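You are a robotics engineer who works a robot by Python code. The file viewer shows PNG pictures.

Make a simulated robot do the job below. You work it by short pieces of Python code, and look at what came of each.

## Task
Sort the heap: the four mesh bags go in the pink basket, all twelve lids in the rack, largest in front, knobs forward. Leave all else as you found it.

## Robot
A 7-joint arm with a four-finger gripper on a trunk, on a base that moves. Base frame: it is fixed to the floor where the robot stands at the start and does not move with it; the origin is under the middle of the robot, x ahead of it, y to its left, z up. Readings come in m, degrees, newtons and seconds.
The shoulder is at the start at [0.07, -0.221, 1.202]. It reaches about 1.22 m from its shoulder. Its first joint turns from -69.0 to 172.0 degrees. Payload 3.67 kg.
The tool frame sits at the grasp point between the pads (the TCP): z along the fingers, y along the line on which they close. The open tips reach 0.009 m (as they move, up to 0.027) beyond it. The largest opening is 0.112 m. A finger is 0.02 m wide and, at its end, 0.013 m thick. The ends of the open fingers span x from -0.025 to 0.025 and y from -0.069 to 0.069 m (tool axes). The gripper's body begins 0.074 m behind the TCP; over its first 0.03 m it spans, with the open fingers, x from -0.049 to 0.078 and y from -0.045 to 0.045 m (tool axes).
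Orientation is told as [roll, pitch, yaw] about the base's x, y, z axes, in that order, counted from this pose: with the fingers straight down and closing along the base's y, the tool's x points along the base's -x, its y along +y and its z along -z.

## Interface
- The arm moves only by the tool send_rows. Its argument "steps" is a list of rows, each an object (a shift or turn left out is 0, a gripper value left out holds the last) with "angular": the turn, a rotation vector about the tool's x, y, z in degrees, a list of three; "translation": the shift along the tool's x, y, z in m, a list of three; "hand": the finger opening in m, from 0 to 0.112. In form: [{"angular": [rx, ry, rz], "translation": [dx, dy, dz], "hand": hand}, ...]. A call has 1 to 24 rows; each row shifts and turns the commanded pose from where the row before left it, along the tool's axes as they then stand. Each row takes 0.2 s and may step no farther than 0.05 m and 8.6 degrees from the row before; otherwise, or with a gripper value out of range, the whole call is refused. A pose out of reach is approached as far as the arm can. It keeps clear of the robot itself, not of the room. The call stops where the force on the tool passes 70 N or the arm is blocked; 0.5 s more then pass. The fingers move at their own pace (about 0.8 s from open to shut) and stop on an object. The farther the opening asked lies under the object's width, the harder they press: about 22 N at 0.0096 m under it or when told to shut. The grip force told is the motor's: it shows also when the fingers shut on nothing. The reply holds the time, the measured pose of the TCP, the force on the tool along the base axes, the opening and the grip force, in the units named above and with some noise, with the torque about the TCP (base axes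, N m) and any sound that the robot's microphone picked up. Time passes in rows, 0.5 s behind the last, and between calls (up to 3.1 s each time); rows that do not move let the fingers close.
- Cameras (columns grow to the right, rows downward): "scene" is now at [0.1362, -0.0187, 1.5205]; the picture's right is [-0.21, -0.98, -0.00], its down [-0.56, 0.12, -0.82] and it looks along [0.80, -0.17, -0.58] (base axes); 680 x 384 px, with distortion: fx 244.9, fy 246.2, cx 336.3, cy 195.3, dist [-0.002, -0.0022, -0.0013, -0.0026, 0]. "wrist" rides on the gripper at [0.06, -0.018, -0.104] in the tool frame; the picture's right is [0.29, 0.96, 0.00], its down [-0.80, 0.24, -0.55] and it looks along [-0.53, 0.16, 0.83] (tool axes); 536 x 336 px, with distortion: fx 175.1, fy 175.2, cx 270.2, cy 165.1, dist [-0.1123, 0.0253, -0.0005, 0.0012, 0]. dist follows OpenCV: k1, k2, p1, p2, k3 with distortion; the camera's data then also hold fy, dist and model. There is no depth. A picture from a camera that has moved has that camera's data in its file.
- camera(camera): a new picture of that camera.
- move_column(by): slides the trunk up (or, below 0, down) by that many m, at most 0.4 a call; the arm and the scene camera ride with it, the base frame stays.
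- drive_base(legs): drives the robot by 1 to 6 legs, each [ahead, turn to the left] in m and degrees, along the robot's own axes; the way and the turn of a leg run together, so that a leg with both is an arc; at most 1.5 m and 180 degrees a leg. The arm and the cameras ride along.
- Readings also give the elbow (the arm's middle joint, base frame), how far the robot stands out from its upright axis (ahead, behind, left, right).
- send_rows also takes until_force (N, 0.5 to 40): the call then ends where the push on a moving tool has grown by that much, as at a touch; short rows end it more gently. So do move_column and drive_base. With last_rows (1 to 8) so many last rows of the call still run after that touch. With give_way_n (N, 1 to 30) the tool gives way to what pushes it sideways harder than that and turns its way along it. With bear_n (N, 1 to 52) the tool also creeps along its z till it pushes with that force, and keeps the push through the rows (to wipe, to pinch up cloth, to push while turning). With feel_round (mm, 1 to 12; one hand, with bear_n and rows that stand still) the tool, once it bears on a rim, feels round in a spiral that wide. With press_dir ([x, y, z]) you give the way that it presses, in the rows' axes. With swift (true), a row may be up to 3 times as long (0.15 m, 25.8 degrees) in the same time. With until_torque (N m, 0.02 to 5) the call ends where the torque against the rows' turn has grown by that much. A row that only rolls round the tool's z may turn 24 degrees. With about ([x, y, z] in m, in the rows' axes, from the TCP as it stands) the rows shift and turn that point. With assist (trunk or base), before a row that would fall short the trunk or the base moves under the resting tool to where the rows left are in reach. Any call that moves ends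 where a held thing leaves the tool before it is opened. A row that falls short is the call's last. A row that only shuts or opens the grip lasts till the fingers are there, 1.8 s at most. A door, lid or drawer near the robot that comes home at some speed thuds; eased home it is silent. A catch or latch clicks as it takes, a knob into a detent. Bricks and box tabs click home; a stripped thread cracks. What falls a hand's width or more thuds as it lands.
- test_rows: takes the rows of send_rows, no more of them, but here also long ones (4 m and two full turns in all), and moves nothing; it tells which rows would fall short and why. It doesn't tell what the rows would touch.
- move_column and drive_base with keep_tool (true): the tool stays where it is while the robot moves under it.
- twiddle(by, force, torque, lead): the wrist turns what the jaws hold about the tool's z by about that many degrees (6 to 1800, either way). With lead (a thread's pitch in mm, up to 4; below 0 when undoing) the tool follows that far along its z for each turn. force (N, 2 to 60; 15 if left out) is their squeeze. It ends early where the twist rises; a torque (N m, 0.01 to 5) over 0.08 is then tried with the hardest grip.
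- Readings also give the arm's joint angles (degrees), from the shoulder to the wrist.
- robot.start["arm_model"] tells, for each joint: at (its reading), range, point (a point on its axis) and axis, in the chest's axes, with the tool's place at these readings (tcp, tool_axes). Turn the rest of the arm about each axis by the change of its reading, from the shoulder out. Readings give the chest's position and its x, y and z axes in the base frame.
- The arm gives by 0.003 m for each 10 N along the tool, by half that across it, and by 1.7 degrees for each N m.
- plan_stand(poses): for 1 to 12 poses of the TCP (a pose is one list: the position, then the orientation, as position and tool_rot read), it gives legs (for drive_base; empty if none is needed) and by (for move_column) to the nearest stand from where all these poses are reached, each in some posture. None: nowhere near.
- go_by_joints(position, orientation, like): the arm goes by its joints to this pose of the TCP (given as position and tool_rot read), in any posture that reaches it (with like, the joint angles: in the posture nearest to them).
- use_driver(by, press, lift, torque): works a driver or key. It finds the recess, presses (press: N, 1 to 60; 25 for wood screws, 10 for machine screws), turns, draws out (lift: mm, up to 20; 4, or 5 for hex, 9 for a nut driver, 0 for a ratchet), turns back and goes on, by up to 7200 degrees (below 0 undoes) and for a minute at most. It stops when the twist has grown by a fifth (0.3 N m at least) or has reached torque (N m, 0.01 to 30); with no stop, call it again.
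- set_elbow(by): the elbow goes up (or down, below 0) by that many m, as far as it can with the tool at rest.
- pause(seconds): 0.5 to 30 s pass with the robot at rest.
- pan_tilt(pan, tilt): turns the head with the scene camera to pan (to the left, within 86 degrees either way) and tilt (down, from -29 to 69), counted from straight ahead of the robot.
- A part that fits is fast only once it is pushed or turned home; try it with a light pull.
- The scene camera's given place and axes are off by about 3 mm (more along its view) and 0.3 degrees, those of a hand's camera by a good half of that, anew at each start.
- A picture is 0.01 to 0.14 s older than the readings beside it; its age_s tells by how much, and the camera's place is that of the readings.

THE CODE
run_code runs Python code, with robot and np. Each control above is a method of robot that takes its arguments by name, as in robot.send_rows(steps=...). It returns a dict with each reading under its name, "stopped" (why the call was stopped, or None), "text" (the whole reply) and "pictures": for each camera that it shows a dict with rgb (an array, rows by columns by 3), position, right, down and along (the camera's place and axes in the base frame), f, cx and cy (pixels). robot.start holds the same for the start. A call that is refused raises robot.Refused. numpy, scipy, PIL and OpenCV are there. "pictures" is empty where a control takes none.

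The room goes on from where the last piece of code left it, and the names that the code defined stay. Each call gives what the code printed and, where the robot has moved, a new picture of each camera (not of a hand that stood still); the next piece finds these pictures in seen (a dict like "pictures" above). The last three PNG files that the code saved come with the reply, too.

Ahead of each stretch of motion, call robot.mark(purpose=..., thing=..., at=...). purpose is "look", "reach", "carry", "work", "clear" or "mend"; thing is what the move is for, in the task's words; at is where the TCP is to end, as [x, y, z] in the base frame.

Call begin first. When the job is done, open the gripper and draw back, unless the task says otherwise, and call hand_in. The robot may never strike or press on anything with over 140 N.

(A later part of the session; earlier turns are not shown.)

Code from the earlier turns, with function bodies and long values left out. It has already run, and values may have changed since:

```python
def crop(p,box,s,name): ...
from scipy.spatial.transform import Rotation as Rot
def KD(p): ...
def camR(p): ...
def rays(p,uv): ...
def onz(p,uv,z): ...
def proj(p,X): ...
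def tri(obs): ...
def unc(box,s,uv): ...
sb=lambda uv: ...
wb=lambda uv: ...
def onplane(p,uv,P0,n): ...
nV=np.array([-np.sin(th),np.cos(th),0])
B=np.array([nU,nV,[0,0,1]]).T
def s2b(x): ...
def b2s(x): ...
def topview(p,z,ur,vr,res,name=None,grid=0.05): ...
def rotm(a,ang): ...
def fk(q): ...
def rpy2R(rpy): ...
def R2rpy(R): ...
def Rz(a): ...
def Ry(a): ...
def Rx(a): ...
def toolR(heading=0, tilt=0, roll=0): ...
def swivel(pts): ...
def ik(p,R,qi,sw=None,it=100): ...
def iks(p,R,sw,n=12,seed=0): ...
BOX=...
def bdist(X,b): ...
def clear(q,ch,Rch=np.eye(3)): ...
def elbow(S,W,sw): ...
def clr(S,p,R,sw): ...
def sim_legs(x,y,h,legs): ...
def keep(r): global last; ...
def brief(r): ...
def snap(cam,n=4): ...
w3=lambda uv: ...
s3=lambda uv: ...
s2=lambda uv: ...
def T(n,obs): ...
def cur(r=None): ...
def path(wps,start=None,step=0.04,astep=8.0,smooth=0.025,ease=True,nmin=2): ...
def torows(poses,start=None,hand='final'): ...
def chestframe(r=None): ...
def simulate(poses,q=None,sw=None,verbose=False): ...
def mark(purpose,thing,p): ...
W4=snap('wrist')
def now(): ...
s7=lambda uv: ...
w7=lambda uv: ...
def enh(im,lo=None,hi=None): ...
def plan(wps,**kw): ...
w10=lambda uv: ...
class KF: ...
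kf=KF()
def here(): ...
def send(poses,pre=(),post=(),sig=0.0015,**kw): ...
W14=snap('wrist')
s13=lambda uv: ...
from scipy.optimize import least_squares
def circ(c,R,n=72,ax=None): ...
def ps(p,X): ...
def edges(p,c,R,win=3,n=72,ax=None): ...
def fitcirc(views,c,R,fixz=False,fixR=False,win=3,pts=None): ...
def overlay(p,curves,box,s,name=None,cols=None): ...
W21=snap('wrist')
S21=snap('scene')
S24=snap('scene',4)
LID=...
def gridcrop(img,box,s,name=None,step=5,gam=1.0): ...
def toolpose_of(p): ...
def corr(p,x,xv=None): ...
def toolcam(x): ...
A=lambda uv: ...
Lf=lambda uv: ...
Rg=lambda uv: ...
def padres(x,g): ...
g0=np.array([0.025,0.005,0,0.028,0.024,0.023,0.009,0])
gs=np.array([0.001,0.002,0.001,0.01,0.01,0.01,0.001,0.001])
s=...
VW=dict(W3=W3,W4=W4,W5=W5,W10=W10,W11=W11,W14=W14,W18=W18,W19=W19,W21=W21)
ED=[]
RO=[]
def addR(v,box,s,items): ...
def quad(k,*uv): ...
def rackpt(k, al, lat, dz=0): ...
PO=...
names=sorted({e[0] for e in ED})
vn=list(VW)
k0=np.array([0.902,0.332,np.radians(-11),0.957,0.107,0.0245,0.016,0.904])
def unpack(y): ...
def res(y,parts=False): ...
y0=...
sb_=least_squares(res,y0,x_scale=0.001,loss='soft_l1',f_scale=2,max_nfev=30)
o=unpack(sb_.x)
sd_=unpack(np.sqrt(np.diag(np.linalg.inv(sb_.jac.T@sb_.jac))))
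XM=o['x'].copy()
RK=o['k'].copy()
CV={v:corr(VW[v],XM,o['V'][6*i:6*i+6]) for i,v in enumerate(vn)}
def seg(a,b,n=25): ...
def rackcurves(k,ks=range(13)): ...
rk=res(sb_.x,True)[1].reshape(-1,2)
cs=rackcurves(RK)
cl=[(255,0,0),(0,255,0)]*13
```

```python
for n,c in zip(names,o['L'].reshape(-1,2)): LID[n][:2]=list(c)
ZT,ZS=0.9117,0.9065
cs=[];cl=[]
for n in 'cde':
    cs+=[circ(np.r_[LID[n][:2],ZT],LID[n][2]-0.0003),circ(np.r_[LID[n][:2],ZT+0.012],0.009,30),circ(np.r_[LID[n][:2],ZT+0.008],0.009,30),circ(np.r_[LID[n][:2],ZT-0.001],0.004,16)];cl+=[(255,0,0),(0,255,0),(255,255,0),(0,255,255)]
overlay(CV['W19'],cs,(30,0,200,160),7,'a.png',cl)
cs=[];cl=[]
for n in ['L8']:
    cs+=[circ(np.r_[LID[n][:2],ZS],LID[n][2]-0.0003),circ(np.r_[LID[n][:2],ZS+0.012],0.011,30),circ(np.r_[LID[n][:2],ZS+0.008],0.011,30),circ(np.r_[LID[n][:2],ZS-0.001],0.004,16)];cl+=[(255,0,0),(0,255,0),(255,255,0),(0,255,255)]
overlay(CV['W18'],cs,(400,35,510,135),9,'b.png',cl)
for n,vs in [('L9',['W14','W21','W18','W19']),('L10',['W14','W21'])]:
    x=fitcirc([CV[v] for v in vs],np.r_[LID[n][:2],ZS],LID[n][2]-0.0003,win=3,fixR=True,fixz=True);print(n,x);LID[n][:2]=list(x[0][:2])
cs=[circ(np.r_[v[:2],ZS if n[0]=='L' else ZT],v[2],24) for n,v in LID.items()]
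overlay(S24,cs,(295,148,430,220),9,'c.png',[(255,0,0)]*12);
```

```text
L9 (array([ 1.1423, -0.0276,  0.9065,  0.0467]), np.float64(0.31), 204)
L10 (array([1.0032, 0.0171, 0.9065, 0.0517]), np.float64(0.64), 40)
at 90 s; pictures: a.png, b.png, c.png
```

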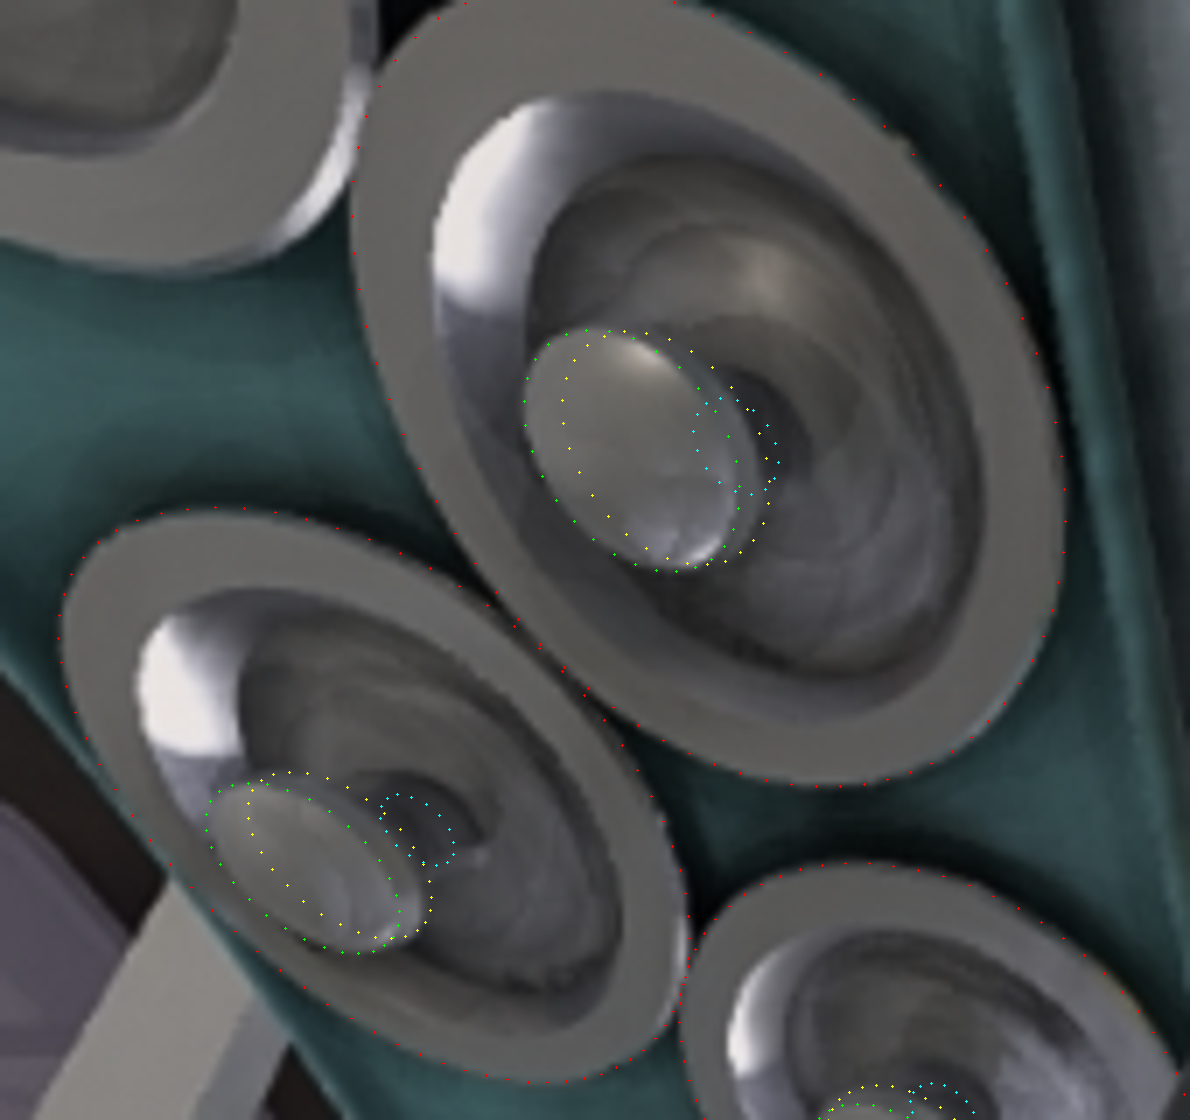

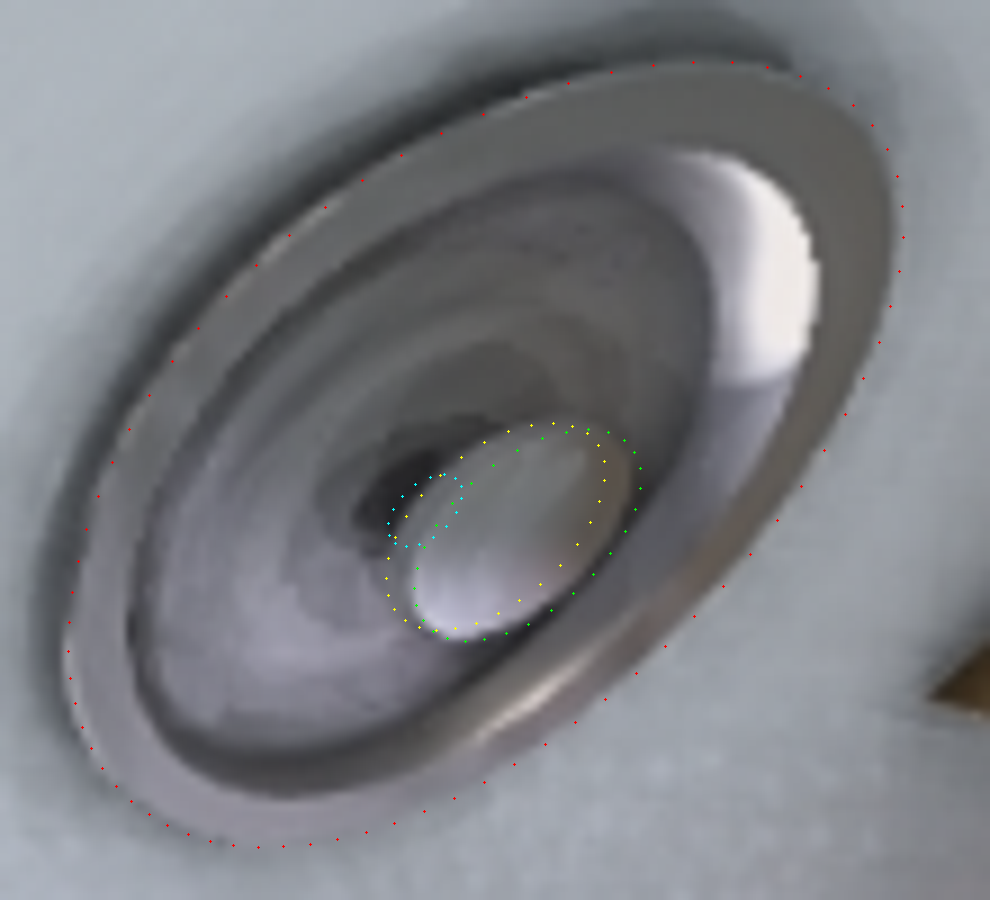

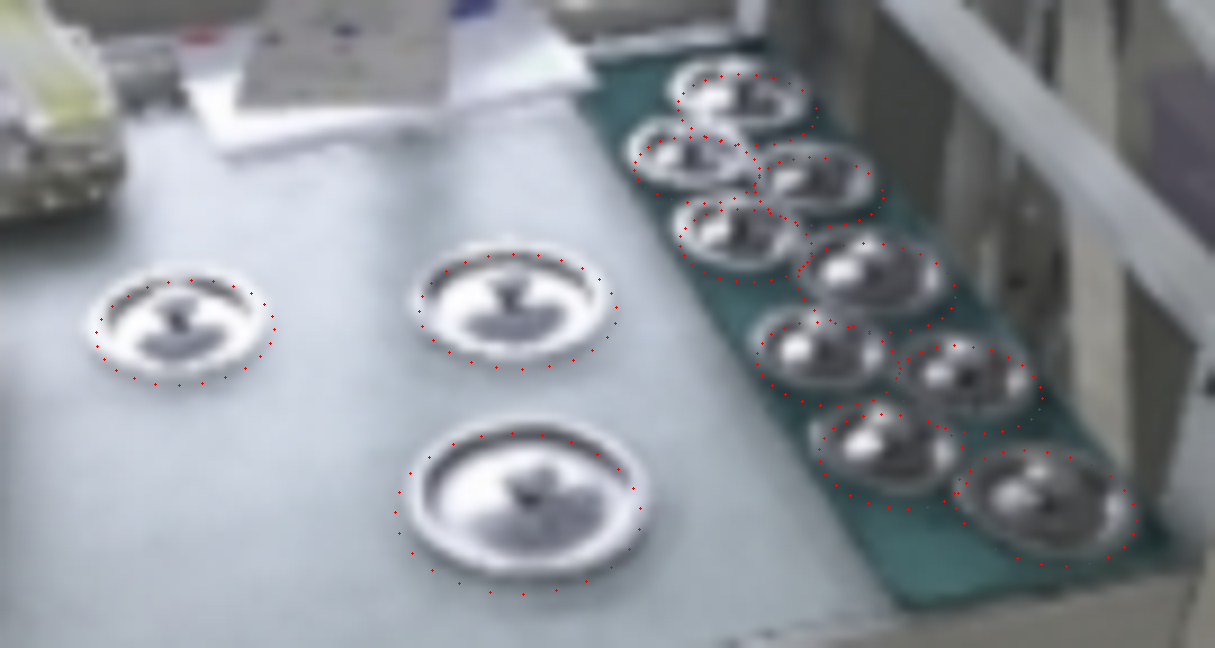

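```python
ALPHA=70.;CT=np.array([-0.0190,0,0.0210]);HK=0.0105
def pickpose(c,zf,heading,alpha=ALPHA):
    R=toolR(heading,alpha,180);return np.r_[c[:2],zf+HK]-R@CT,R
def slotpt(j,k=None,off=0.0):  # j=1..12 from the front; point on the slot's front wall + off
    k=RK if k is None else k;return rackpt(k,(j-1)*k[5]+0.016+off,0)
def placepose(j,h,alpha=ALPHA):
    R=toolR(np.degrees(RK[2]),90-alpha,0);return slotpt(j,off=0.002-HK)+[0,0,h]-R@CT,R
BOX['shelf']=([0.87,-0.28,0.86],[1.40,0.92,0.925]);BOX['rack']=([0.89,0.21,0.9],[1.23,0.40,0.95]);BOX['back']=([1.29,-0.12,0.9],[1.45,0.42,0.96])
ch=np.array([0.195,0.303,1.203])
for n,hd in [('g',-15),('g',-35),('c',-20),('e',-35),('f',-40),('i',-30),('L8',10)]:
    p,R=pickpose(LID[n],ZT,hd)
    for sw in (50,70,90,110):
        for q in iks(p-ch,R,sw,8):
            print(n,hd,sw,q.round(0),clear(q,ch))
for j in (12,1):
    p,R=placepose(j,0.022)
    for sw in (50,70,90):
        for q in iks(p-ch,R,sw,8): print('slot',j,sw,q.round(0),clear(q,ch))
```

```text
c -20 110 [ 96.  55.  61.  96.   9.  55. 107.] (np.float64(0.008), 'shelf', 2)
e -35 110 [  93.   44.   65.   81. -162.  -65.  -73.] (np.float64(0.008), 'shelf', 2)
e -35 110 [ 93.  44.  65.  81.  18.  65. 107.] (np.float64(0.008), 'shelf', 2)
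f -40 110 [  90.   40.   67.   68. -159.  -62.  -76.] (np.float64(0.008), 'shelf', 2)
f -40 110 [ 90.  40.  67.  68.  21.  62. 104.] (np.float64(0.008), 'shelf', 2)
L8 10 50 [ 41.  33. 140.  98.  13.  49.  39.] (np.float64(0.005), 'shelf', 1)
L8 10 70 [ 56.  43. 117.  98.  12.  46.  60.] (np.float64(0.008), 'shelf', 2)
L8 10 90 [75. 46. 90. 98.  8. 43. 82.] (np.float64(0.008), 'shelf', 2)
L8 10 110 [ 95.  42.  62.  98.   3.  41. 105.] (np.float64(0.008), 'shelf', 2)
slot 12 50 [  67.   13.  129.   75. -141. -102.   54.] (np.float64(0.082), 'clutter', 2)
slot 12 50 [  67.   13.  129.   75.   39.  102. -126.] (np.float64(0.082), 'clutter', 2)
slot 12 70 [  77.   19.  110.   75. -124.  -93.   63.] (np.float64(0.082), 'clutter', 2)
slot 12 70 [  77.   19.  110.   75.   56.   93. -117.] (np.float64(0.082), 'clutter', 2)
slot 12 90 [  89.   21.   90.   75. -109.  -82.   68.] (np.float64(0.082), 'clutter', 2)
slot 12 90 [  89.   21.   90.   75.   71.   82. -112.] (np.float64(0.082), 'clutter', 2)
slot 1 70 [  72.   24.  109.  113. -122. -108.   92.] (np.float64(0.069), 'clutter', 2)
slot 1 70 [ 72.  24. 109. 113.  58. 108. -88.] (np.float64(0.069), 'clutter', 2)
slot 1 90 [  89.   27.   89.  113. -111.  -93.   99.] (np.float64(0.069), 'clutter', 2)
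slot 1 90 [ 89.  27.  89. 113.  69.  93. -81.] (np.float64(0.069), 'clutter', 2)
at 90 s; pictures: none, as the robot has not moved
```

```python
def clear(q,ch,Rch=np.eye(3)):
    t,R,pts,ax=fk(q);P=pts@Rch.T+ch;t=Rch@t+ch;z=(Rch@R)[:,2]
    segs=[(P[1],P[3],0.07),(P[3],P[5],0.055),(P[5],t-0.18*z,0.052)]
    best=(9,None)
    for i,(a,b,r) in enumerate(segs):
        X=a+(b-a)*np.linspace(0,1,15)[:,None]
        for n,bx in BOX.items():
            d=bdist(X,bx).min()-r
            if d<best[0]: best=(float(round(d,3)),n,i)
    return best
def boxpts(lo,hi,d=0.005):
    g=np.meshgrid(*[np.linspace(a,b,max(2,int((b-a)/d)+1)) for a,b in zip(lo,hi)],indexing='ij');X=np.stack(g,-1).reshape(-1,3)
    return X[((X==lo)|(X==hi)).any(1)]
def grip_pts(w):
    out=[]
    for s_ in (1,-1):
        f=np.r_[boxpts([-0.025,w/2,-0.02],[0.025,w/2+0.013,0.0265]),boxpts([-0.025,w/2,-0.035],[0.025,w/2+0.022,-0.015]),boxpts([-0.025,0.02,-0.074],[0.025,max(0.045,w/2+0.022),-0.035])];out.append(f*[1,s_,1])
    out+=[boxpts([-0.049,-0.045,-0.13],[0.05,0.045,-0.074]),boxpts([0.05,-0.045,-0.14],[0.09,0.02,-0.074]),boxpts([-0.048,-0.048,-0.2],[0.048,0.048,-0.13],0.008)]
    return np.concatenate(out)
ONSHELF=set(LID)
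def gclear(p,R,w,skip=(),rack=True):
    X=grip_pts(w)@R.T+p;best=[]
    for n in ONSHELF:
        c=LID[n];zf=ZS if n[0]=='L' else ZT;rr=np.linalg.norm(X[:,:2]-c[:2],axis=1)
        if n not in skip: best.append((np.hypot(np.maximum(rr-0.011,0),np.maximum(X[:,2]-zf-0.0135,0)).min(),'knob '+n))
        best.append((np.hypot(np.maximum(rr-c[2],0),np.maximum(X[:,2]-zf,0)).min(),'rim '+n))
    for n in('side','upper','clutter','back'): best.append((bdist(X,BOX[n]).min(),n))
    best.append((bdist(X,([0.87,-0.24,0.86],[1.35,-0.108,0.912])).min(),'tray'));best.append((bdist(X,([0.87,-0.24,0.86],[1.35,0.9,0.901])).min(),'board'))
    if rack:
        Y=(X-[RK[0],RK[1],0])@Rz(np.degrees(RK[2]));best.append((bdist(Y,([0,-0.055,0.9],[0.316,0.055,RK[3]])).min(),'rack'))
    best.sort();return [(round(float(d),4),n) for d,n in best[:3]]
QP=[85,60,90,110,0,50,85];keepset=set(ONSHELF)
for n,hds in [('g',(-15,-30)),('a',(-15,-30)),('c',(-20,-35)),('e',(-25,-40)),('h',(-20,-35)),('d',(-30,-45)),('f',(-35,-50)),('b',(-25,-40)),('i',(-20,-35)),('L8',(0,-13)),('L9',(-13,)),('L10',(-13,))]:
    for hd in hds:
        p,R=pickpose(LID[n],ZS if n[0]=='L' else ZT,hd);out=[]
        for sw in (80,95,110):
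            q,ok=ik(p-ch,R,QP,sw);out.append((sw,ok,clear(q,ch)))
        print(n,hd,q.round(0),out,gclear(p,R,0.032,skip=(n,)))
    ONSHELF.discard(n)
ONSHELF=keepset
```

```text
g -15 [106.  70.  48. 120.   0.  60. 109.] [(80, True, (0.053, 'shelf', 2)), (95, True, (0.053, 'shelf', 2)), (110, True, (0.053, 'shelf', 2))] [(0.0027, 'tray'), (0.003, 'rim g'), (0.0063, 'rim i')]
g -30 [102.  64.  53. 119.   8.  78. 113.] [(80, True, (0.043, 'shelf', 2)), (95, True, (0.043, 'shelf', 2)), (110, True, (0.043, 'shelf', 2))] [(0.0027, 'tray'), (0.003, 'rim g'), (0.0038, 'rim i')]
a -15 [101.  65.  54. 111.   3.  56. 108.] [(80, True, (0.032, 'shelf', 2)), (95, True, (0.032, 'shelf', 2)), (110, True, (0.032, 'shelf', 2))] [(0.0027, 'tray'), (0.003, 'rim a'), (0.0062, 'rim h')]
a -30 [ 99.  59.  57. 110.  11.  73. 112.] [(80, True, (0.032, 'shelf', 2)), (95, True, (0.032, 'shelf', 2)), (110, True, (0.032, 'shelf', 2))] [(0.0027, 'tray'), (0.003, 'rim a'), (0.0041, 'rim h')]
c -20 [ 96.  55.  61.  96.   9.  55. 107.] [(80, True, (0.032, 'shelf', 2)), (95, True, (0.032, 'shelf', 2)), (110, True, (0.032, 'shelf', 2))] [(0.0027, 'tray'), (0.003, 'rim c'), (0.0074, 'rim b')]
c -35 [ 95.  49.  62.  94.  16.  71. 110.] [(80, True, (0.032, 'shelf', 2)), (95, True, (0.032, 'shelf', 2)), (110, True, (0.032, 'shelf', 2))] [(0.0027, 'tray'), (0.003, 'rim c'), (0.0056, 'rim b')]
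e -25 [ 93.  47.  64.  84.  14.  55. 105.] [(80, True, (0.029, 'side', 1)), (95, True, (0.024, 'side', 1)), (110, True, (0.024, 'side', 1))] [(0.0027, 'tray'), (0.003, 'rim e'), (0.0054, 'rim d')]
e -40 [ 92.  42.  65.  79.  20.  70. 108.] [(80, True, (0.032, 'shelf', 2)), (95, True, (0.032, 'shelf', 2)), (110, True, (0.032, 'shelf', 2))] [(0.0027, 'tray'), (0.003, 'rim e'), (0.0037, 'rim d')]
h -20 [104.  69.  51. 113.   3.  58. 108.] [(80, True, (0.035, 'shelf', 2)), (95, True, (0.035, 'shelf', 2)), (110, True, (0.035, 'shelf', 2))] [(0.0, 'side'), (0.0027, 'tray'), (0.003, 'rim h')]
h -35 [101.  63.  54. 112.  10.  76. 112.] [(80, True, (0.032, 'shelf', 2)), (95, True, (0.032, 'shelf', 2)), (110, True, (0.032, 'shelf', 2))] [(0.0, 'side'), (0.0027, 'tray'), (0.003, 'rim h')]
d -30 [ 94.  52.  63.  87.  14.  59. 106.] [(80, True, (0.016, 'side', 1)), (95, True, (0.01, 'side', 1)), (110, True, (0.011, 'side', 1))] [(0.0, 'side'), (0.0027, 'tray'), (0.003, 'rim d')]
d -45 [ 93.  46.  64.  83.  21.  74. 109.] [(80, True, (0.032, 'shelf', 2)), (95, True, (0.028, 'side', 1)), (110, True, (0.029, 'side', 1))] [(0.0, 'side'), (0.0027, 'tray'), (0.003, 'rim d')]
f -35 [ 91.  42.  66.  70.  19.  57. 103.] [(80, True, (0.019, 'side', 1)), (95, True, (0.012, 'side', 1)), (110, True, (0.014, 'side', 1))] [(0.0, 'side'), (0.0027, 'tray'), (0.003, 'rim f')]
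f -50 [ 89.  35.  67.  63.  25.  70. 105.] [(80, True, (0.032, 'shelf', 2)), (95, True, (0.032, 'shelf', 2)), (110, True, (0.032, 'shelf', 2))] [(0.0, 'side'), (0.0027, 'tray'), (0.003, 'rim f')]
b -25 [ 98.  60.  58. 102.   9.  60. 108.] [(80, True, (0.032, 'shelf', 2)), (95, True, (0.032, 'shelf', 2)), (110, True, (0.032, 'shelf', 2))] [(0.0027, 'tray'), (0.003, 'rim b'), (0.0031, 'side')]
b -40 [ 97.  55.  60.  99.  16.  76. 112.] [(80, True, (0.032, 'shelf', 2)), (95, True, (0.032, 'shelf', 2)), (110, True, (0.032, 'shelf', 2))] [(0.0027, 'tray'), (0.0027, 'side'), (0.003, 'rim b')]
i -20 [113.  75.  41. 124.  -1.  63. 109.] [(80, False, (0.077, 'shelf', 2)), (95, True, (0.082, 'shelf', 2)), (110, True, (0.082, 'shelf', 2))] [(0.0027, 'tray'), (0.003, 'rim i'), (0.0048, 'side')]
i -35 [106.  69.  48. 123.   7.  81. 114.] [(80, True, (0.066, 'shelf', 2)), (95, True, (0.066, 'shelf', 2)), (110, True, (0.066, 'shelf', 2))] [(0.0027, 'tray'), (0.003, 'rim i'), (0.0036, 'side')]
L8 0 [ 95.  39.  62.  98.   7.  53. 107.] [(80, True, (0.027, 'shelf', 2)), (95, True, (0.027, 'shelf', 2)), (110, True, (0.027, 'shelf', 2))] [(0.003, 'rim L8'), (0.0085, 'board'), (0.0351, 'rim L10')]
L8 -13 [ 94.  35.  63.  96.  13.  68. 109.] [(80, True, (0.016, 'rack', 2)), (95, True, (0.016, 'rack', 2)), (110, True, (0.016, 'rack', 2))] [(0.003, 'rim L8'), (0.0085, 'board'), (0.0409, 'rack')]
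L9 -13 [ 96.  50.  61. 102.   8.  59. 108.] [(80, True, (0.027, 'shelf', 2)), (95, True, (0.027, 'shelf', 2)), (110, True, (0.027, 'shelf', 2))] [(0.003, 'rim L9'), (0.0085, 'board'), (0.0134, 'knob L10')]
L10 -13 [ 99.  54.  56. 121.   5.  74. 112.] [(80, True, (0.038, 'shelf', 2)), (95, True, (0.038, 'shelf', 2)), (110, True, (0.038, 'shelf', 2))] [(0.003, 'rim L10'), (0.0085, 'board'), (0.0953, 'tray')]
at 90 s; pictures: none, as the robot has not moved
```

```python
def vzline(p,uvs):
    d=b2s(rays(p,uvs));o=b2s(p['position']);return o[1:],d[:,1:]/np.linalg.norm(d[:,1:],axis=1,keepdims=True)
def vz(obs):
    A=np.zeros((2,2));b=np.zeros(2)
    for p,uvs in obs:
        o,ds=vzline(p,uvs)
        for d in ds: M=np.eye(2)-np.outer(d,d);A+=M;b+=M@o
        print('    ',o,np.degrees(np.arctan2(ds[:,1],-ds[:,0])))
    return np.linalg.solve(A,b)
print('brace lower',vz([(CV['W18'],[w10((5,380)),w10((357,722))]),(CV['W21'],[w10((5,268)),w10((468,625))]),(S21,[s13((690,165)),s13((1060,525))])]))
print('brace upper',vz([(CV['W18'],[w10((5,543)),w10((308,765))]),(CV['W21'],[w10((5,348)),w10((430,660))]),(S21,[s13((720,135)),s13((1085,485))])]))
print('tray left',vz([(CV['W19'],[w7((358,2)),w7((403,250))]),(CV['W10'],[w10((463,5)),w10((472,590))]),(CV['W18'],[w10((598,5)),w10((640,330))])]))
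print('tray right',vz([(CV['W19'],[w7((2,130)),w7((200,390))]),(CV['W10'],[w10((25,5)),w10((295,630))]),(CV['W18'],[w10((137,5)),w10((450,585))])]))
for uv in [(305,280),(190,540),(330,340),(222,570)]:
    for v in (-0.25,-0.27): print(uv,b2s(onplane(CV['W18'],w10(uv),s2b([0,v,0]),nV)))
```

```text
[-0.0526  1.0846] [-27.9412 -27.689 ]
     [0.0276 1.1167] [-26.3474 -26.1366]
     [0.2809 1.5223] [-45.4858 -44.8603]
brace lower [-0.266  0.972]
     [-0.0526  1.0846] [-22.3987 -22.273 ]
     [0.0276 1.1167] [-22.9041 -20.9319]
     [0.2809 1.5223] [-43.5774 -43.3144]
brace upper [-0.2772  0.9933]
     [-0.0613  1.0316] [-67.5303 -67.2244]
     [0.0083 1.1137] [-59.9442 -58.4145]
     [-0.0526  1.0846] [-71.4339 -70.4868]
tray left [-0.1107  0.9144]
     [-0.0613  1.0316] [-34.7446 -33.8518]
     [0.0083 1.1137] [-40.2815 -39.5397]
     [-0.0526  1.0846] [-43.8245 -42.7955]
tray right [-0.2282  0.9175]
(305, 280) [ 1.1738 -0.25    0.8943]
(305, 280) [ 1.1776 -0.27    0.875 ]
(190, 540) [ 1.2311 -0.25    0.9793]
(190, 540) [ 1.2407 -0.27    0.9686]
(330, 340) [ 1.1967 -0.25    0.8965]
(330, 340) [ 1.2029 -0.27    0.8774]
(222, 570) [ 1.2447 -0.25    0.9787]
(222, 570) [ 1.2557 -0.27    0.9679]
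at 90 s; pictures: none, as the robot has not moved
```

```python
BOX['side']=([0.94,-0.335,0],[1.40,-0.243,2.0]);BOX['post']=([0.87,-0.335,0],[0.94,-0.232,2.0])
def gclear(p,R,w,skip=(),rack=True,n=3):
    X=grip_pts(w)@R.T+p;best=[]
    for m in ONSHELF:
        c=LID[m];zf=ZS if m[0]=='L' else ZT;rr=np.linalg.norm(X[:,:2]-c[:2],axis=1)
        if m not in skip: best.append((np.hypot(np.maximum(rr-0.011,0),np.maximum(X[:,2]-zf-0.0135,0)).min(),'knob '+m))
        best.append((np.hypot(np.maximum(rr-c[2],0),np.maximum(X[:,2]-zf,0)).min(),'rim '+m))
    for m in('side','post','upper','clutter','back','table'): best.append((bdist(X,BOX[m]).min(),m))
    best.append((bdist(X,([0.87,-0.115,0.86],[1.35,-0.106,0.915])).min(),'trayL'));best.append((bdist(X,([0.87,-0.24,0.86],[1.35,-0.231,0.915])).min(),'trayR'));best.append((bdist(X,([0.87,-0.24,0.86],[1.35,0.9,0.901])).min(),'board'))
    if rack:
        Y=(X-[RK[0],RK[1],0])@Rz(np.degrees(RK[2]));best.append((bdist(Y,([0,-0.055,0.9],[0.316,0.055,RK[3]])).min(),'rack'))
    best.sort();return [(round(float(d),4),m) for d,m in best[:n]]
c_,Rc_=chestframe();qn=np.array(last['joint angles'])
for p,hd in [([0.72,-0.45,1.02],-60),([0.70,-0.5,1.0],-70),([0.68,-0.40,1.02],-55),([0.76,-0.56,1.0],-70),([0.72,-0.3,1.02],-50)]:
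    R=toolR(hd,70,180);q,ok=ik(Rc_.T@(np.array(p)-c_),Rc_.T@R,[90,100,85,110,0,50,85],95)
    tr=[];w=(9,)
    for a in np.linspace(0,1,11):
        t,Rt,_,_=fk(qn+(q-qn)*a);t=Rc_@t+c_;tr.append(t);w=min(w,gclear(t,Rc_@Rt,0.05)[0],clear(qn+(q-qn)*a,c_,Rc_)[:2])
    print(p,hd,ok,q.round(0),w,np.linalg.norm(np.diff(tr,axis=0),axis=1).sum().round(2));print(np.array(tr)[::2].round(2).tolist())
```

```text
[0.72, -0.45, 1.02] -60 True [ 94. 103.  74. 130.  10.  86.  97.] (0.0, 'post') 0.61
[[0.98, -0.65, 0.92], [1.02, -0.5, 0.96], [1.0, -0.43, 1.05], [0.95, -0.44, 1.11], [0.85, -0.46, 1.09], [0.72, -0.45, 1.02]]
[0.7, -0.5, 1.0] -70 True [ 99. 104.  68. 126.   9.  90. 100.] (0.0141, 'post') 0.62
[[0.98, -0.65, 0.92], [1.02, -0.52, 0.97], [1.0, -0.46, 1.06], [0.94, -0.48, 1.11], [0.84, -0.52, 1.08], [0.7, -0.5, 1.0]]
[0.68, -0.4, 1.02] -55 True [ 94. 108.  73. 139.   7.  85.  96.] (0.0, 'post') 0.64
[[0.98, -0.65, 0.92], [1.01, -0.5, 0.96], [0.98, -0.41, 1.05], [0.92, -0.4, 1.1], [0.82, -0.42, 1.09], [0.68, -0.4, 1.02]]
[0.76, -0.56, 1.0] -70 True [105.  99.  64. 114.  11.  84.  98.] (0.0426, 'post') 0.58
[[0.98, -0.65, 0.92], [1.02, -0.53, 0.97], [1.02, -0.49, 1.06], [0.97, -0.52, 1.11], [0.88, -0.56, 1.08], [0.76, -0.56, 1.0]]
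[0.72, -0.3, 1.02] -50 True [101.  97.  64. 143.   7.  95.  99.] (-0.002, 'post') 0.7
[[0.98, -0.65, 0.92], [1.03, -0.46, 0.96], [1.01, -0.34, 1.06], [0.96, -0.32, 1.11], [0.86, -0.32, 1.09], [0.72, -0.3, 1.02]]
at 90 s; pictures: none, as the robot has not moved
```

```python
def prepick(n,hd,up=0.035,back=0.02):
    p,R=pickpose(LID[n],ZS if n[0]=='L' else ZT,hd)
    return p+[0,0,up]-back*np.array([np.cos(np.radians(hd)),np.sin(np.radians(hd)),0]),R
P=plan([([0.785,-0.43,0.99],toolR(-28,42,0)),([0.785,-0.2,1.02],toolR(0,48,0),0.034)],step=0.048,smooth=0.04)
q1=simulate(P)
ch2=np.array([0.195,0.303,1.203]);q1b,ok=ik(P[-1][0]-ch2,P[-1][1],q1,90)
pp,Rp=prepick('g',-25,up=0.07,back=0.04);q2,ok=ik(pp-ch2,Rp,QP,90);print(q1b.round(0),q2.round(0),ok,pp)
for qa,cc,RR in((q1b,ch2,np.eye(3)),):
  for a in np.linspace(0,1,11):
    q=qa+(q2-qa)*a;t,Rt,_,_=fk(q);t=RR@t+cc;print(t.round(2),Rt[:,2].round(2),gclear(t,RR@Rt,0.035,n=1),clear(q,cc,RR))
```

```text
sim: n 13 end q [  98.   99.   79.  137. -128.  -54.   49.] sw 90 worst (0.108, 'post', 2, 3)
[ 100.  101.   76.  135. -126.  -51.   46.] [ 68.  73. 100. 128.   8.  79.  91.] True [ 0.9344 -0.1237  1.0172]
[ 0.78 -0.2   1.02] [ 0.74  0.   -0.67] [(0.0486, 'post')] (0.169, 'post', 2)
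[ 0.8  -0.13  1.03] [ 0.74  0.28 -0.61] [(0.0867, 'post')] (0.159, 'post', 2)
[ 0.81 -0.06  1.06] [ 0.72  0.51 -0.47] [(0.1074, 'post')] (0.152, 'post', 2)
[ 0.83 -0.02  1.1 ] [ 0.72  0.64 -0.28] [(0.1266, 'post')] (0.148, 'post', 2)
[0.85 0.   1.14] [ 0.74  0.66 -0.07] [(0.1391, 'post')] (0.144, 'post', 2)
[0.87 0.   1.17] [0.8  0.59 0.1 ] [(0.1289, 'post')] (0.14, 'post', 2)
[ 0.9  -0.02  1.18] [0.88 0.42 0.2 ] [(0.1134, 'post')] (0.136, 'post', 2)
[ 0.93 -0.05  1.17] [0.96 0.21 0.19] [(0.1032, 'post')] (0.134, 'post', 2)
[ 0.95 -0.08  1.13] [ 1.   -0.02  0.08] [(0.0964, 'post')] (0.134, 'post', 2)
[ 0.95 -0.11  1.08] [ 0.97 -0.23 -0.11] [(0.0882, 'post')] (0.139, 'post', 2)
[ 0.93 -0.12  1.02] [ 0.85 -0.4  -0.34] [(0.064, 'knob i')] (0.126, 'shelf', 2)
at 90 s; pictures: none, as the robot has not moved
```

```python
P=plan([([0.775,-0.44,0.99],toolR(-28,42,0)),([0.77,-0.19,1.02],toolR(0,48,0),0.034)],step=0.048,smooth=0.04)
simulate(P);print(min(gclear(p,R,0.05,n=1)[0] for p,R,h in P))
mark('reach','6 cm lid',pickpose(LID['g'],ZT,-25)[0])
r=send(P,sig=0.003)
c_,Rc_=chestframe();qn=np.array(last['joint angles'])
q2,ok=ik(pp-ch2,Rp,QP,98);print(q2.round(0),ok)
print(min(gclear(Rc_@fk(qn+(q2-qn)*a)[0]+c_,Rc_@fk(qn+(q2-qn)*a)[1],0.035,n=1)[0] for a in np.linspace(0,1,11)))
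```

```text
sim: n 13 end q [  98.  100.   79.  139. -129.  -55.   51.] sw 90 worst (0.115, 'post', 1, 2)
(0.0511, 'post')
t 93.6 pos_s [ 0.7668 -0.1867  1.0184] rpy [-0.2, -47.9, -14.7] F [0.3, 0.5, 0.5] w 0.0341 gf 0.0 stopped None
   q [94.8, 102.1, 80.5, 137.4, -128.0, -51.0, 48.6] elbow_s [ 0.193 -0.433  1.191] chest_s [0.195 0.304 1.204]
    ["joints allow a turn about the tool's z of: [130.0, -230.0]"]
   sw 91 clear (0.188, 'post', 2) err [-0.0032  0.0033 -0.0016] [-0.1  0.1 -0.2] kf-meas [ 0.0029 -0.0027  0.0014]
[ 92.  73.  74. 128.   9.  78.  98.] True
(0.0651, 'knob i')
at 94 s; pictures: scene, wrist
```

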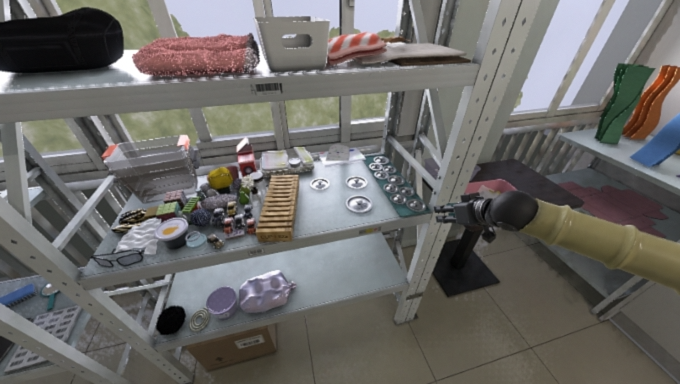

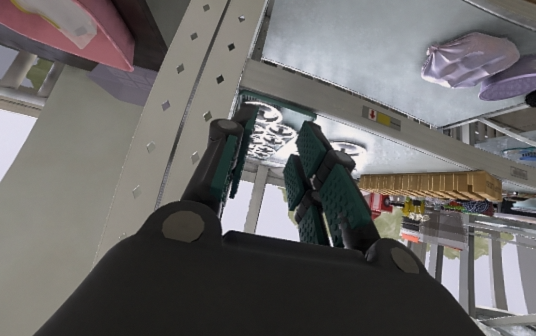

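```python
def wsnap(n=4):
    p=snap('wrist',n);q=corr(p,XM);pt,Rt=toolpose_of(p);q['tp']=b2s(pt);q['tR']=B.T@Rt;return q
W25=wsnap()
r=keep(robot.go_by_joints(position=[float(x) for x in s2b(pp)],orientation=[float(x) for x in R2rpy(B@Rp)],like=[float(x) for x in q2]));brief(r)
kf.reset();kf.p,kf.R=pp.copy(),Rp.copy()
ps_=[robot.camera(camera='wrist')['pictures']['wrist'] for i in range(5)]
for p in ps_:
    pt,Rt=toolpose_of(p);print(b2s(pt)-pp,np.degrees(Rot.from_matrix(B.T@Rt@Rp.T).as_rotvec()).round(2))
print(cur()[0]-pp,np.degrees(Rot.from_matrix(cur()[1]@Rp.T).as_rotvec()).round(2))
W26=wsnap();S26=snap('scene')
overlay(W26,[circ(np.r_[v[:2],ZS if n[0]=='L' else ZT],v[2]-0.0003,48) for n,v in LID.items()],(0,0,536,336),3,'a.png',[(255,0,0)]*12);crop(S26,(330,130,480,240),7,'b.png')
```

```text
t 98.2 pos_s [ 0.9343 -0.1242  1.0177] rpy [-0.5, 69.9, 139.9] F [-0.6, -0.2, -1.1] w 0.0341 gf 0.0 stopped None
   q [93.5, 72.6, 71.9, 127.8, 9.8, 77.4, 98.8] elbow_s [ 0.453 -0.404  1.202] chest_s [0.194 0.302 1.201]
[ 0.0009 -0.0007  0.0008] [ 0.18 -0.03  0.06]
[ 0.0009 -0.0007  0.0008] [ 0.18 -0.03  0.06]
[ 0.0009 -0.0007  0.0008] [ 0.18 -0.03  0.06]
[ 0.0009 -0.0007  0.0008] [ 0.18 -0.03  0.06]
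[ 0.0009 -0.0007  0.0008] [ 0.18 -0.03  0.06]
[-0.0001 -0.0005  0.0005] [ 0.2   0.02 -0.03]
at 98 s; pictures: scene, wrist, a.png, b.png
```

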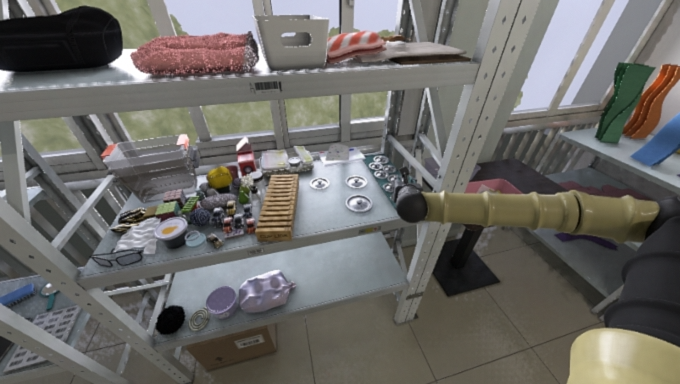

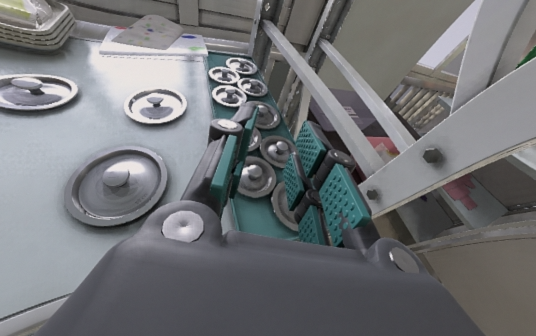

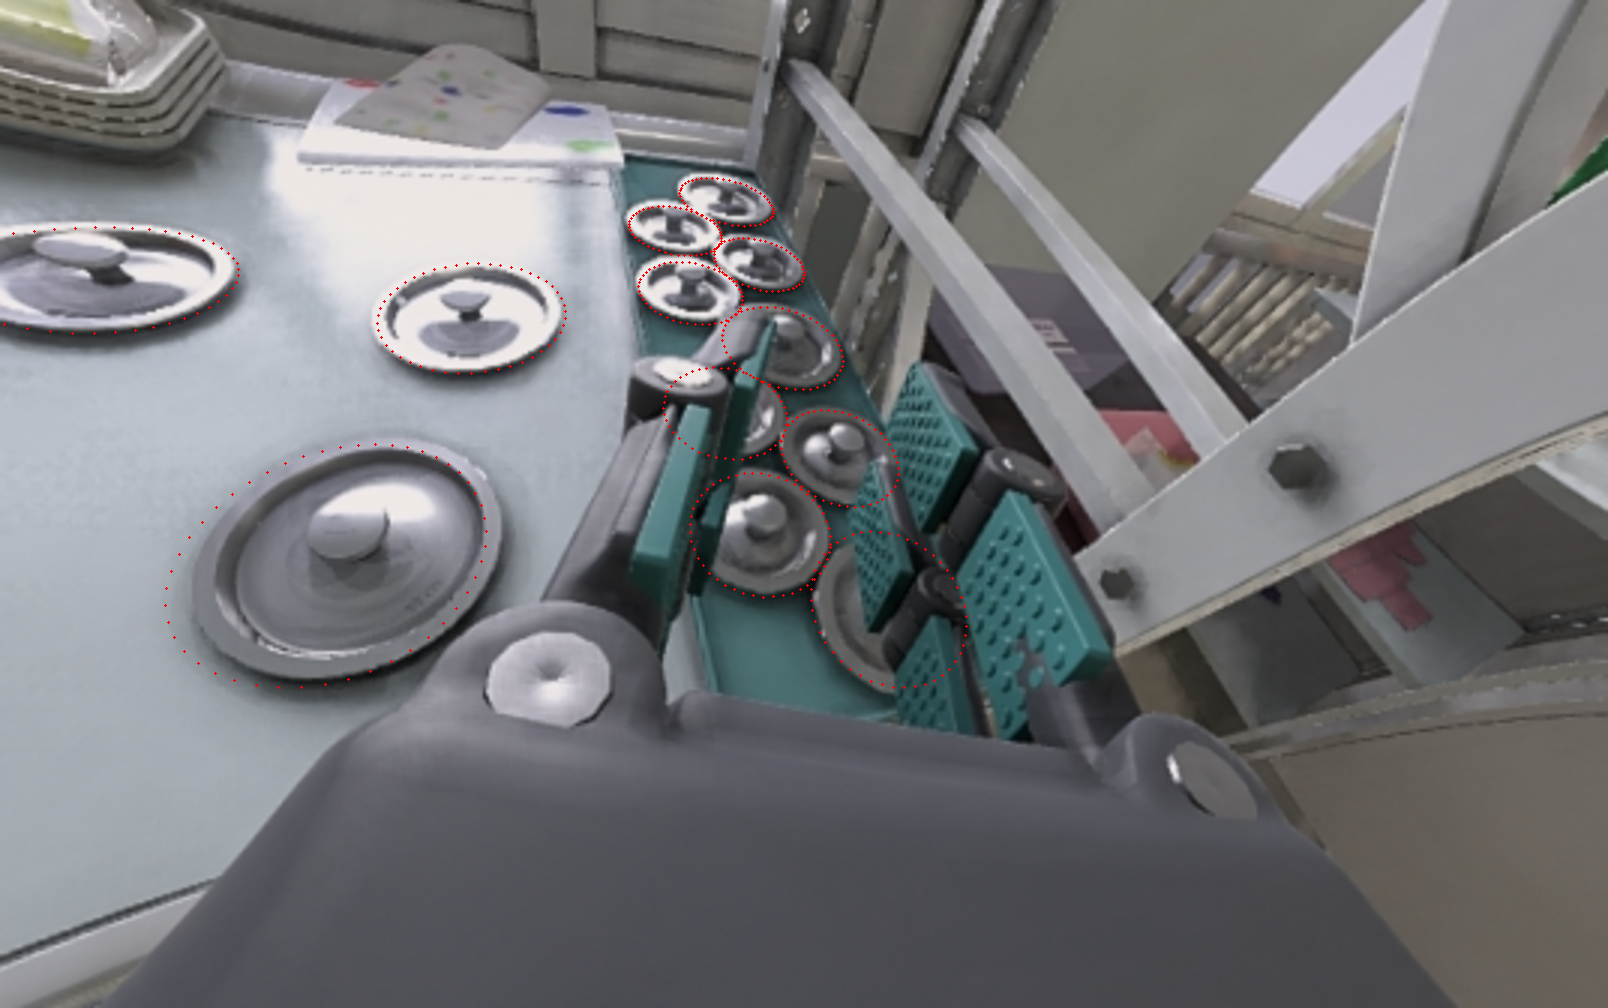

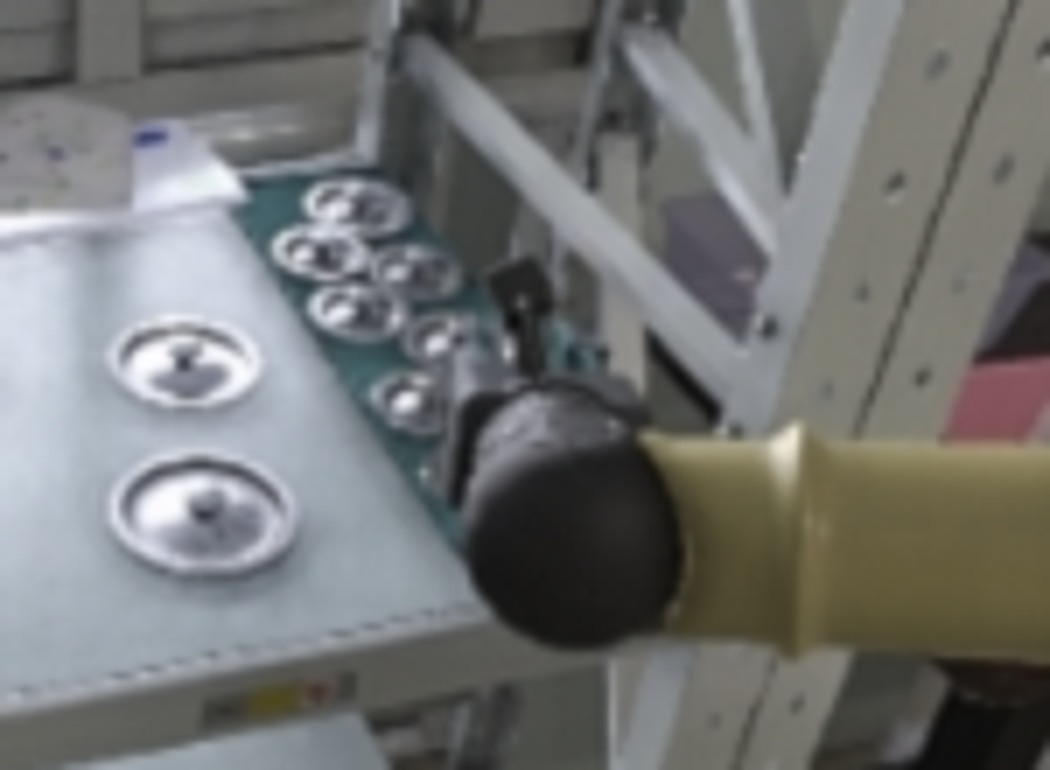

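```python
def fitlid(p,n,z=None,upd=True,search=(0,),verbose=True):
    z=(ZS if n[0]=='L' else ZT) if z is None else z;best=None
    for du in search:
        for dv in search:
            y,m,k=fitcirc([p],np.r_[np.array(LID[n][:2])+[du,dv],z],LID[n][2]-0.0003,fixz=True,fixR=True,win=2.5)
            e=edges(p,y[:3],y[3],1.2)
            if len(e)<5: continue
            d=np.linalg.norm(e[:,None]-ps(p,circ(y[:3],y[3],720))[None],axis=2).min(1);k=(d<0.6).sum()
            if best is None or k>best[0]: best=(k,y,e[d<0.8])
    k,y,e=best
    yf=fitcirc([p],y[:3],y[3],fixR=True,pts=[e])[0]
    if verbose: print(n,'inl',k,'xy',y[:2],'shift',(y[:2]-LID[n][:2]).round(4),'free z',yf[:3])
    if upd: LID[n][:2]=list(y[:2])
    return y,yf
LID['L10'][:2]=[1.003,0.011]
for n in ['L10','L9','L8','g','h','b','c']: fitlid(W26,n,upd=n in('L10',),search=(-0.002,0,0.002))
def padcurves(p,w):
    cs=[]
    for s_ in(1,-1):
        for xa,xb in((-0.0244,-0.0055),(0.0055,0.0244)):
            y=s_*(w/2+0.0005);q=[[xa,y,-0.018],[xa,y,0.0263],[xb,y,0.0263],[xb,y,-0.018]]
            cs.append(np.concatenate([seg(a,b,12) for a,b in zip(q[:-1],q[1:])])@p['tR'].T+p['tp'])
    return cs
pg,Rg_=pickpose(LID['g'],ZT,-25)
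P=plan([(pg+[-0.004,0.002,0.03],Rg_,0.034),(pg+[0,0,0.008],Rg_,0.034)],step=0.025,smooth=0.01)
r=send(P,sig=0.0007)
W27=wsnap();print(W27['tp']-pg)
y,yf=fitlid(W27,'g',upd=False,search=(-0.002,0,0.002))
overlay(W27,[circ(y[:3],y[3]),circ(y[:3]+[0,0,0.012],0.009,30)]+padcurves(W27,0.034),(200,90,360,240),7,'a.png');
```

```text
L10 inl 59 xy [1.0054 0.011 ] shift [0.0024 0.    ] free z [1.0051 0.0107 0.9073]
L9 inl 53 xy [ 1.1447 -0.0247] shift [0.0024 0.0028] free z [ 1.1435 -0.025   0.9077]
L8 inl 49 xy [1.1746 0.1307] shift [0.0035 0.003 ] free z [1.171  0.1287 0.9089]
g inl 52 xy [ 0.9851 -0.1462] shift [0.0025 0.0001] free z [ 0.985  -0.1461  0.9117]
h inl 53 xy [ 1.0223 -0.1996] shift [0.0029 0.0001] free z [ 1.0226 -0.1998  0.9114]
b inl 48 xy [ 1.1069 -0.1936] shift [0.0031 0.0004] free z [ 1.1028 -0.1909  0.9157]
c inl 64 xy [ 1.1613 -0.1477] shift [0.0066 0.0008] free z [ 1.1573 -0.1469  0.9144]
t 99.7 pos_s [ 0.9721 -0.1422  0.9572] rpy [-0.3, 70.0, 140.1] F [-0.2, -1.2, 0.7] w 0.0341 gf 0.1 stopped None
   q [89.8, 69.5, 69.2, 120.3, 5.1, 72.8, 103.4] elbow_s [ 0.481 -0.393  1.188] chest_s [0.194 0.302 1.201]
    ["joints allow a turn about the tool's z of: [80.0, -360.0]"]
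   sw 102 clear (0.054, 'shelf', 2) err [ 0.0015 -0.0016  0.002 ] [ 0.1 -0.  -0. ] kf-meas [-0.0005  0.0005 -0.0006]
[ 0.0041 -0.001   0.0098]
g inl 38 xy [ 0.9861 -0.1467] shift [ 0.0035 -0.0004] free z [ 0.9859 -0.1464  0.9124]
at 100 s; pictures: scene, wrist, a.png
```

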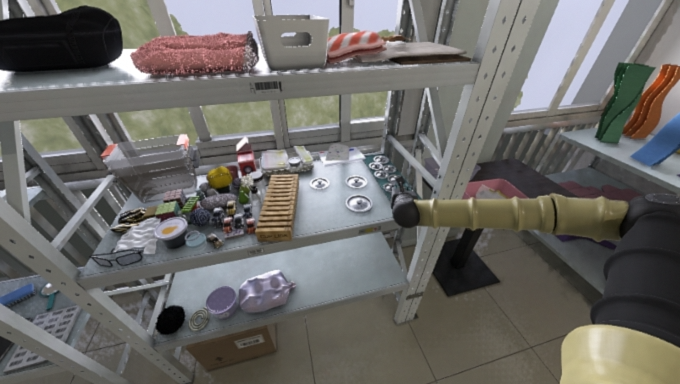

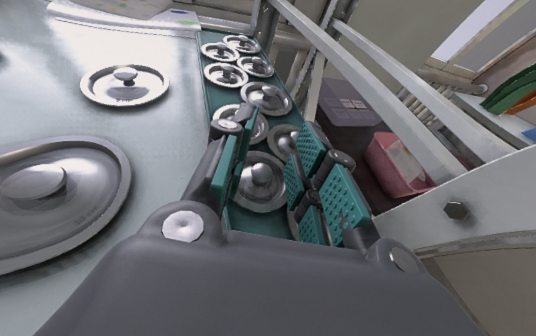

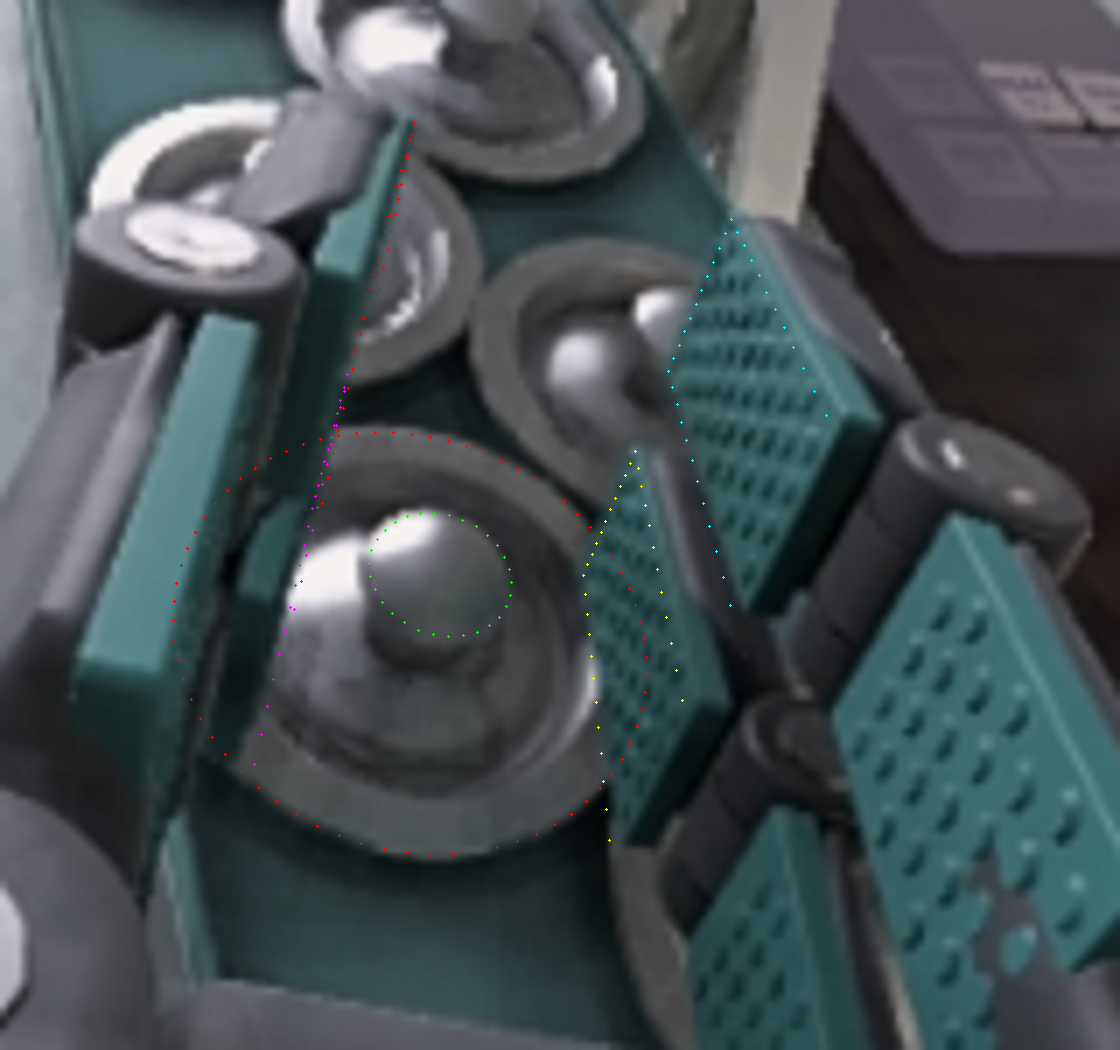

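```python
W28=wsnap();print(W28['tp']-pg,np.degrees(Rot.from_matrix(W28['tR']@Rg_.T).as_rotvec()).round(2))
LID['g'][:2]=[0.9859,-0.1464]
y,yf=fitlid(W28,'g',upd=False)
def grasp_delta(W,y,yf,R,wz=0.5):
    c=y[:3]+wz*(yf[:3]-y[:3]);return c+[0,0,HK]-R@CT-W['tp']
d=grasp_delta(W28,y,yf,Rg_);print(d)
p0,_=here()
P=plan([(p0+d,Rg_,0.034)],step=0.004,ease=False)
r=send(P,sig=0.0007,until_force=3)
W29=wsnap();y,yf=fitlid(W29,'g',upd=False);print('left',grasp_delta(W29,y,yf,Rg_))
overlay(W29,[circ(y[:3],y[3]),circ(y[:3]+[0,0,0.012],0.009,30)]+padcurves(W29,0.034),(200,90,360,240),7,'a.png');
```

```text
[ 0.0041 -0.001   0.0098] [ 0.11 -0.05 -0.12]
g inl 37 xy [ 0.9862 -0.1467] shift [ 0.0003 -0.0003] free z [ 0.986  -0.1463  0.9124]
[-0.0006  0.0008 -0.0094]
t 100.6 pos_s [ 0.9715 -0.141   0.9474] rpy [-0.4, 69.8, 140.0] F [-0.5, 0.4, 0.0] w 0.0341 gf 0.1 stopped None
   q [89.1, 69.2, 68.8, 120.1, 4.2, 72.8, 104.3] elbow_s [ 0.48  -0.391  1.186] chest_s [0.194 0.302 1.201]
    ["joints allow a turn about the tool's z of: [80.0, -360.0]"]
   sw 102 clear (0.046, 'shelf', 2) err [0.0004 0.     0.0002] [ 0.2  0.1 -0. ] kf-meas [-0.0002  0.     -0.0001]
g inl 39 xy [ 0.984  -0.1463] shift [-0.0019  0.0001] free z [ 0.9838 -0.1463  0.912 ]
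left [0.0002 0.0005 0.001 ]
at 101 s; pictures: scene, wrist, a.png
```

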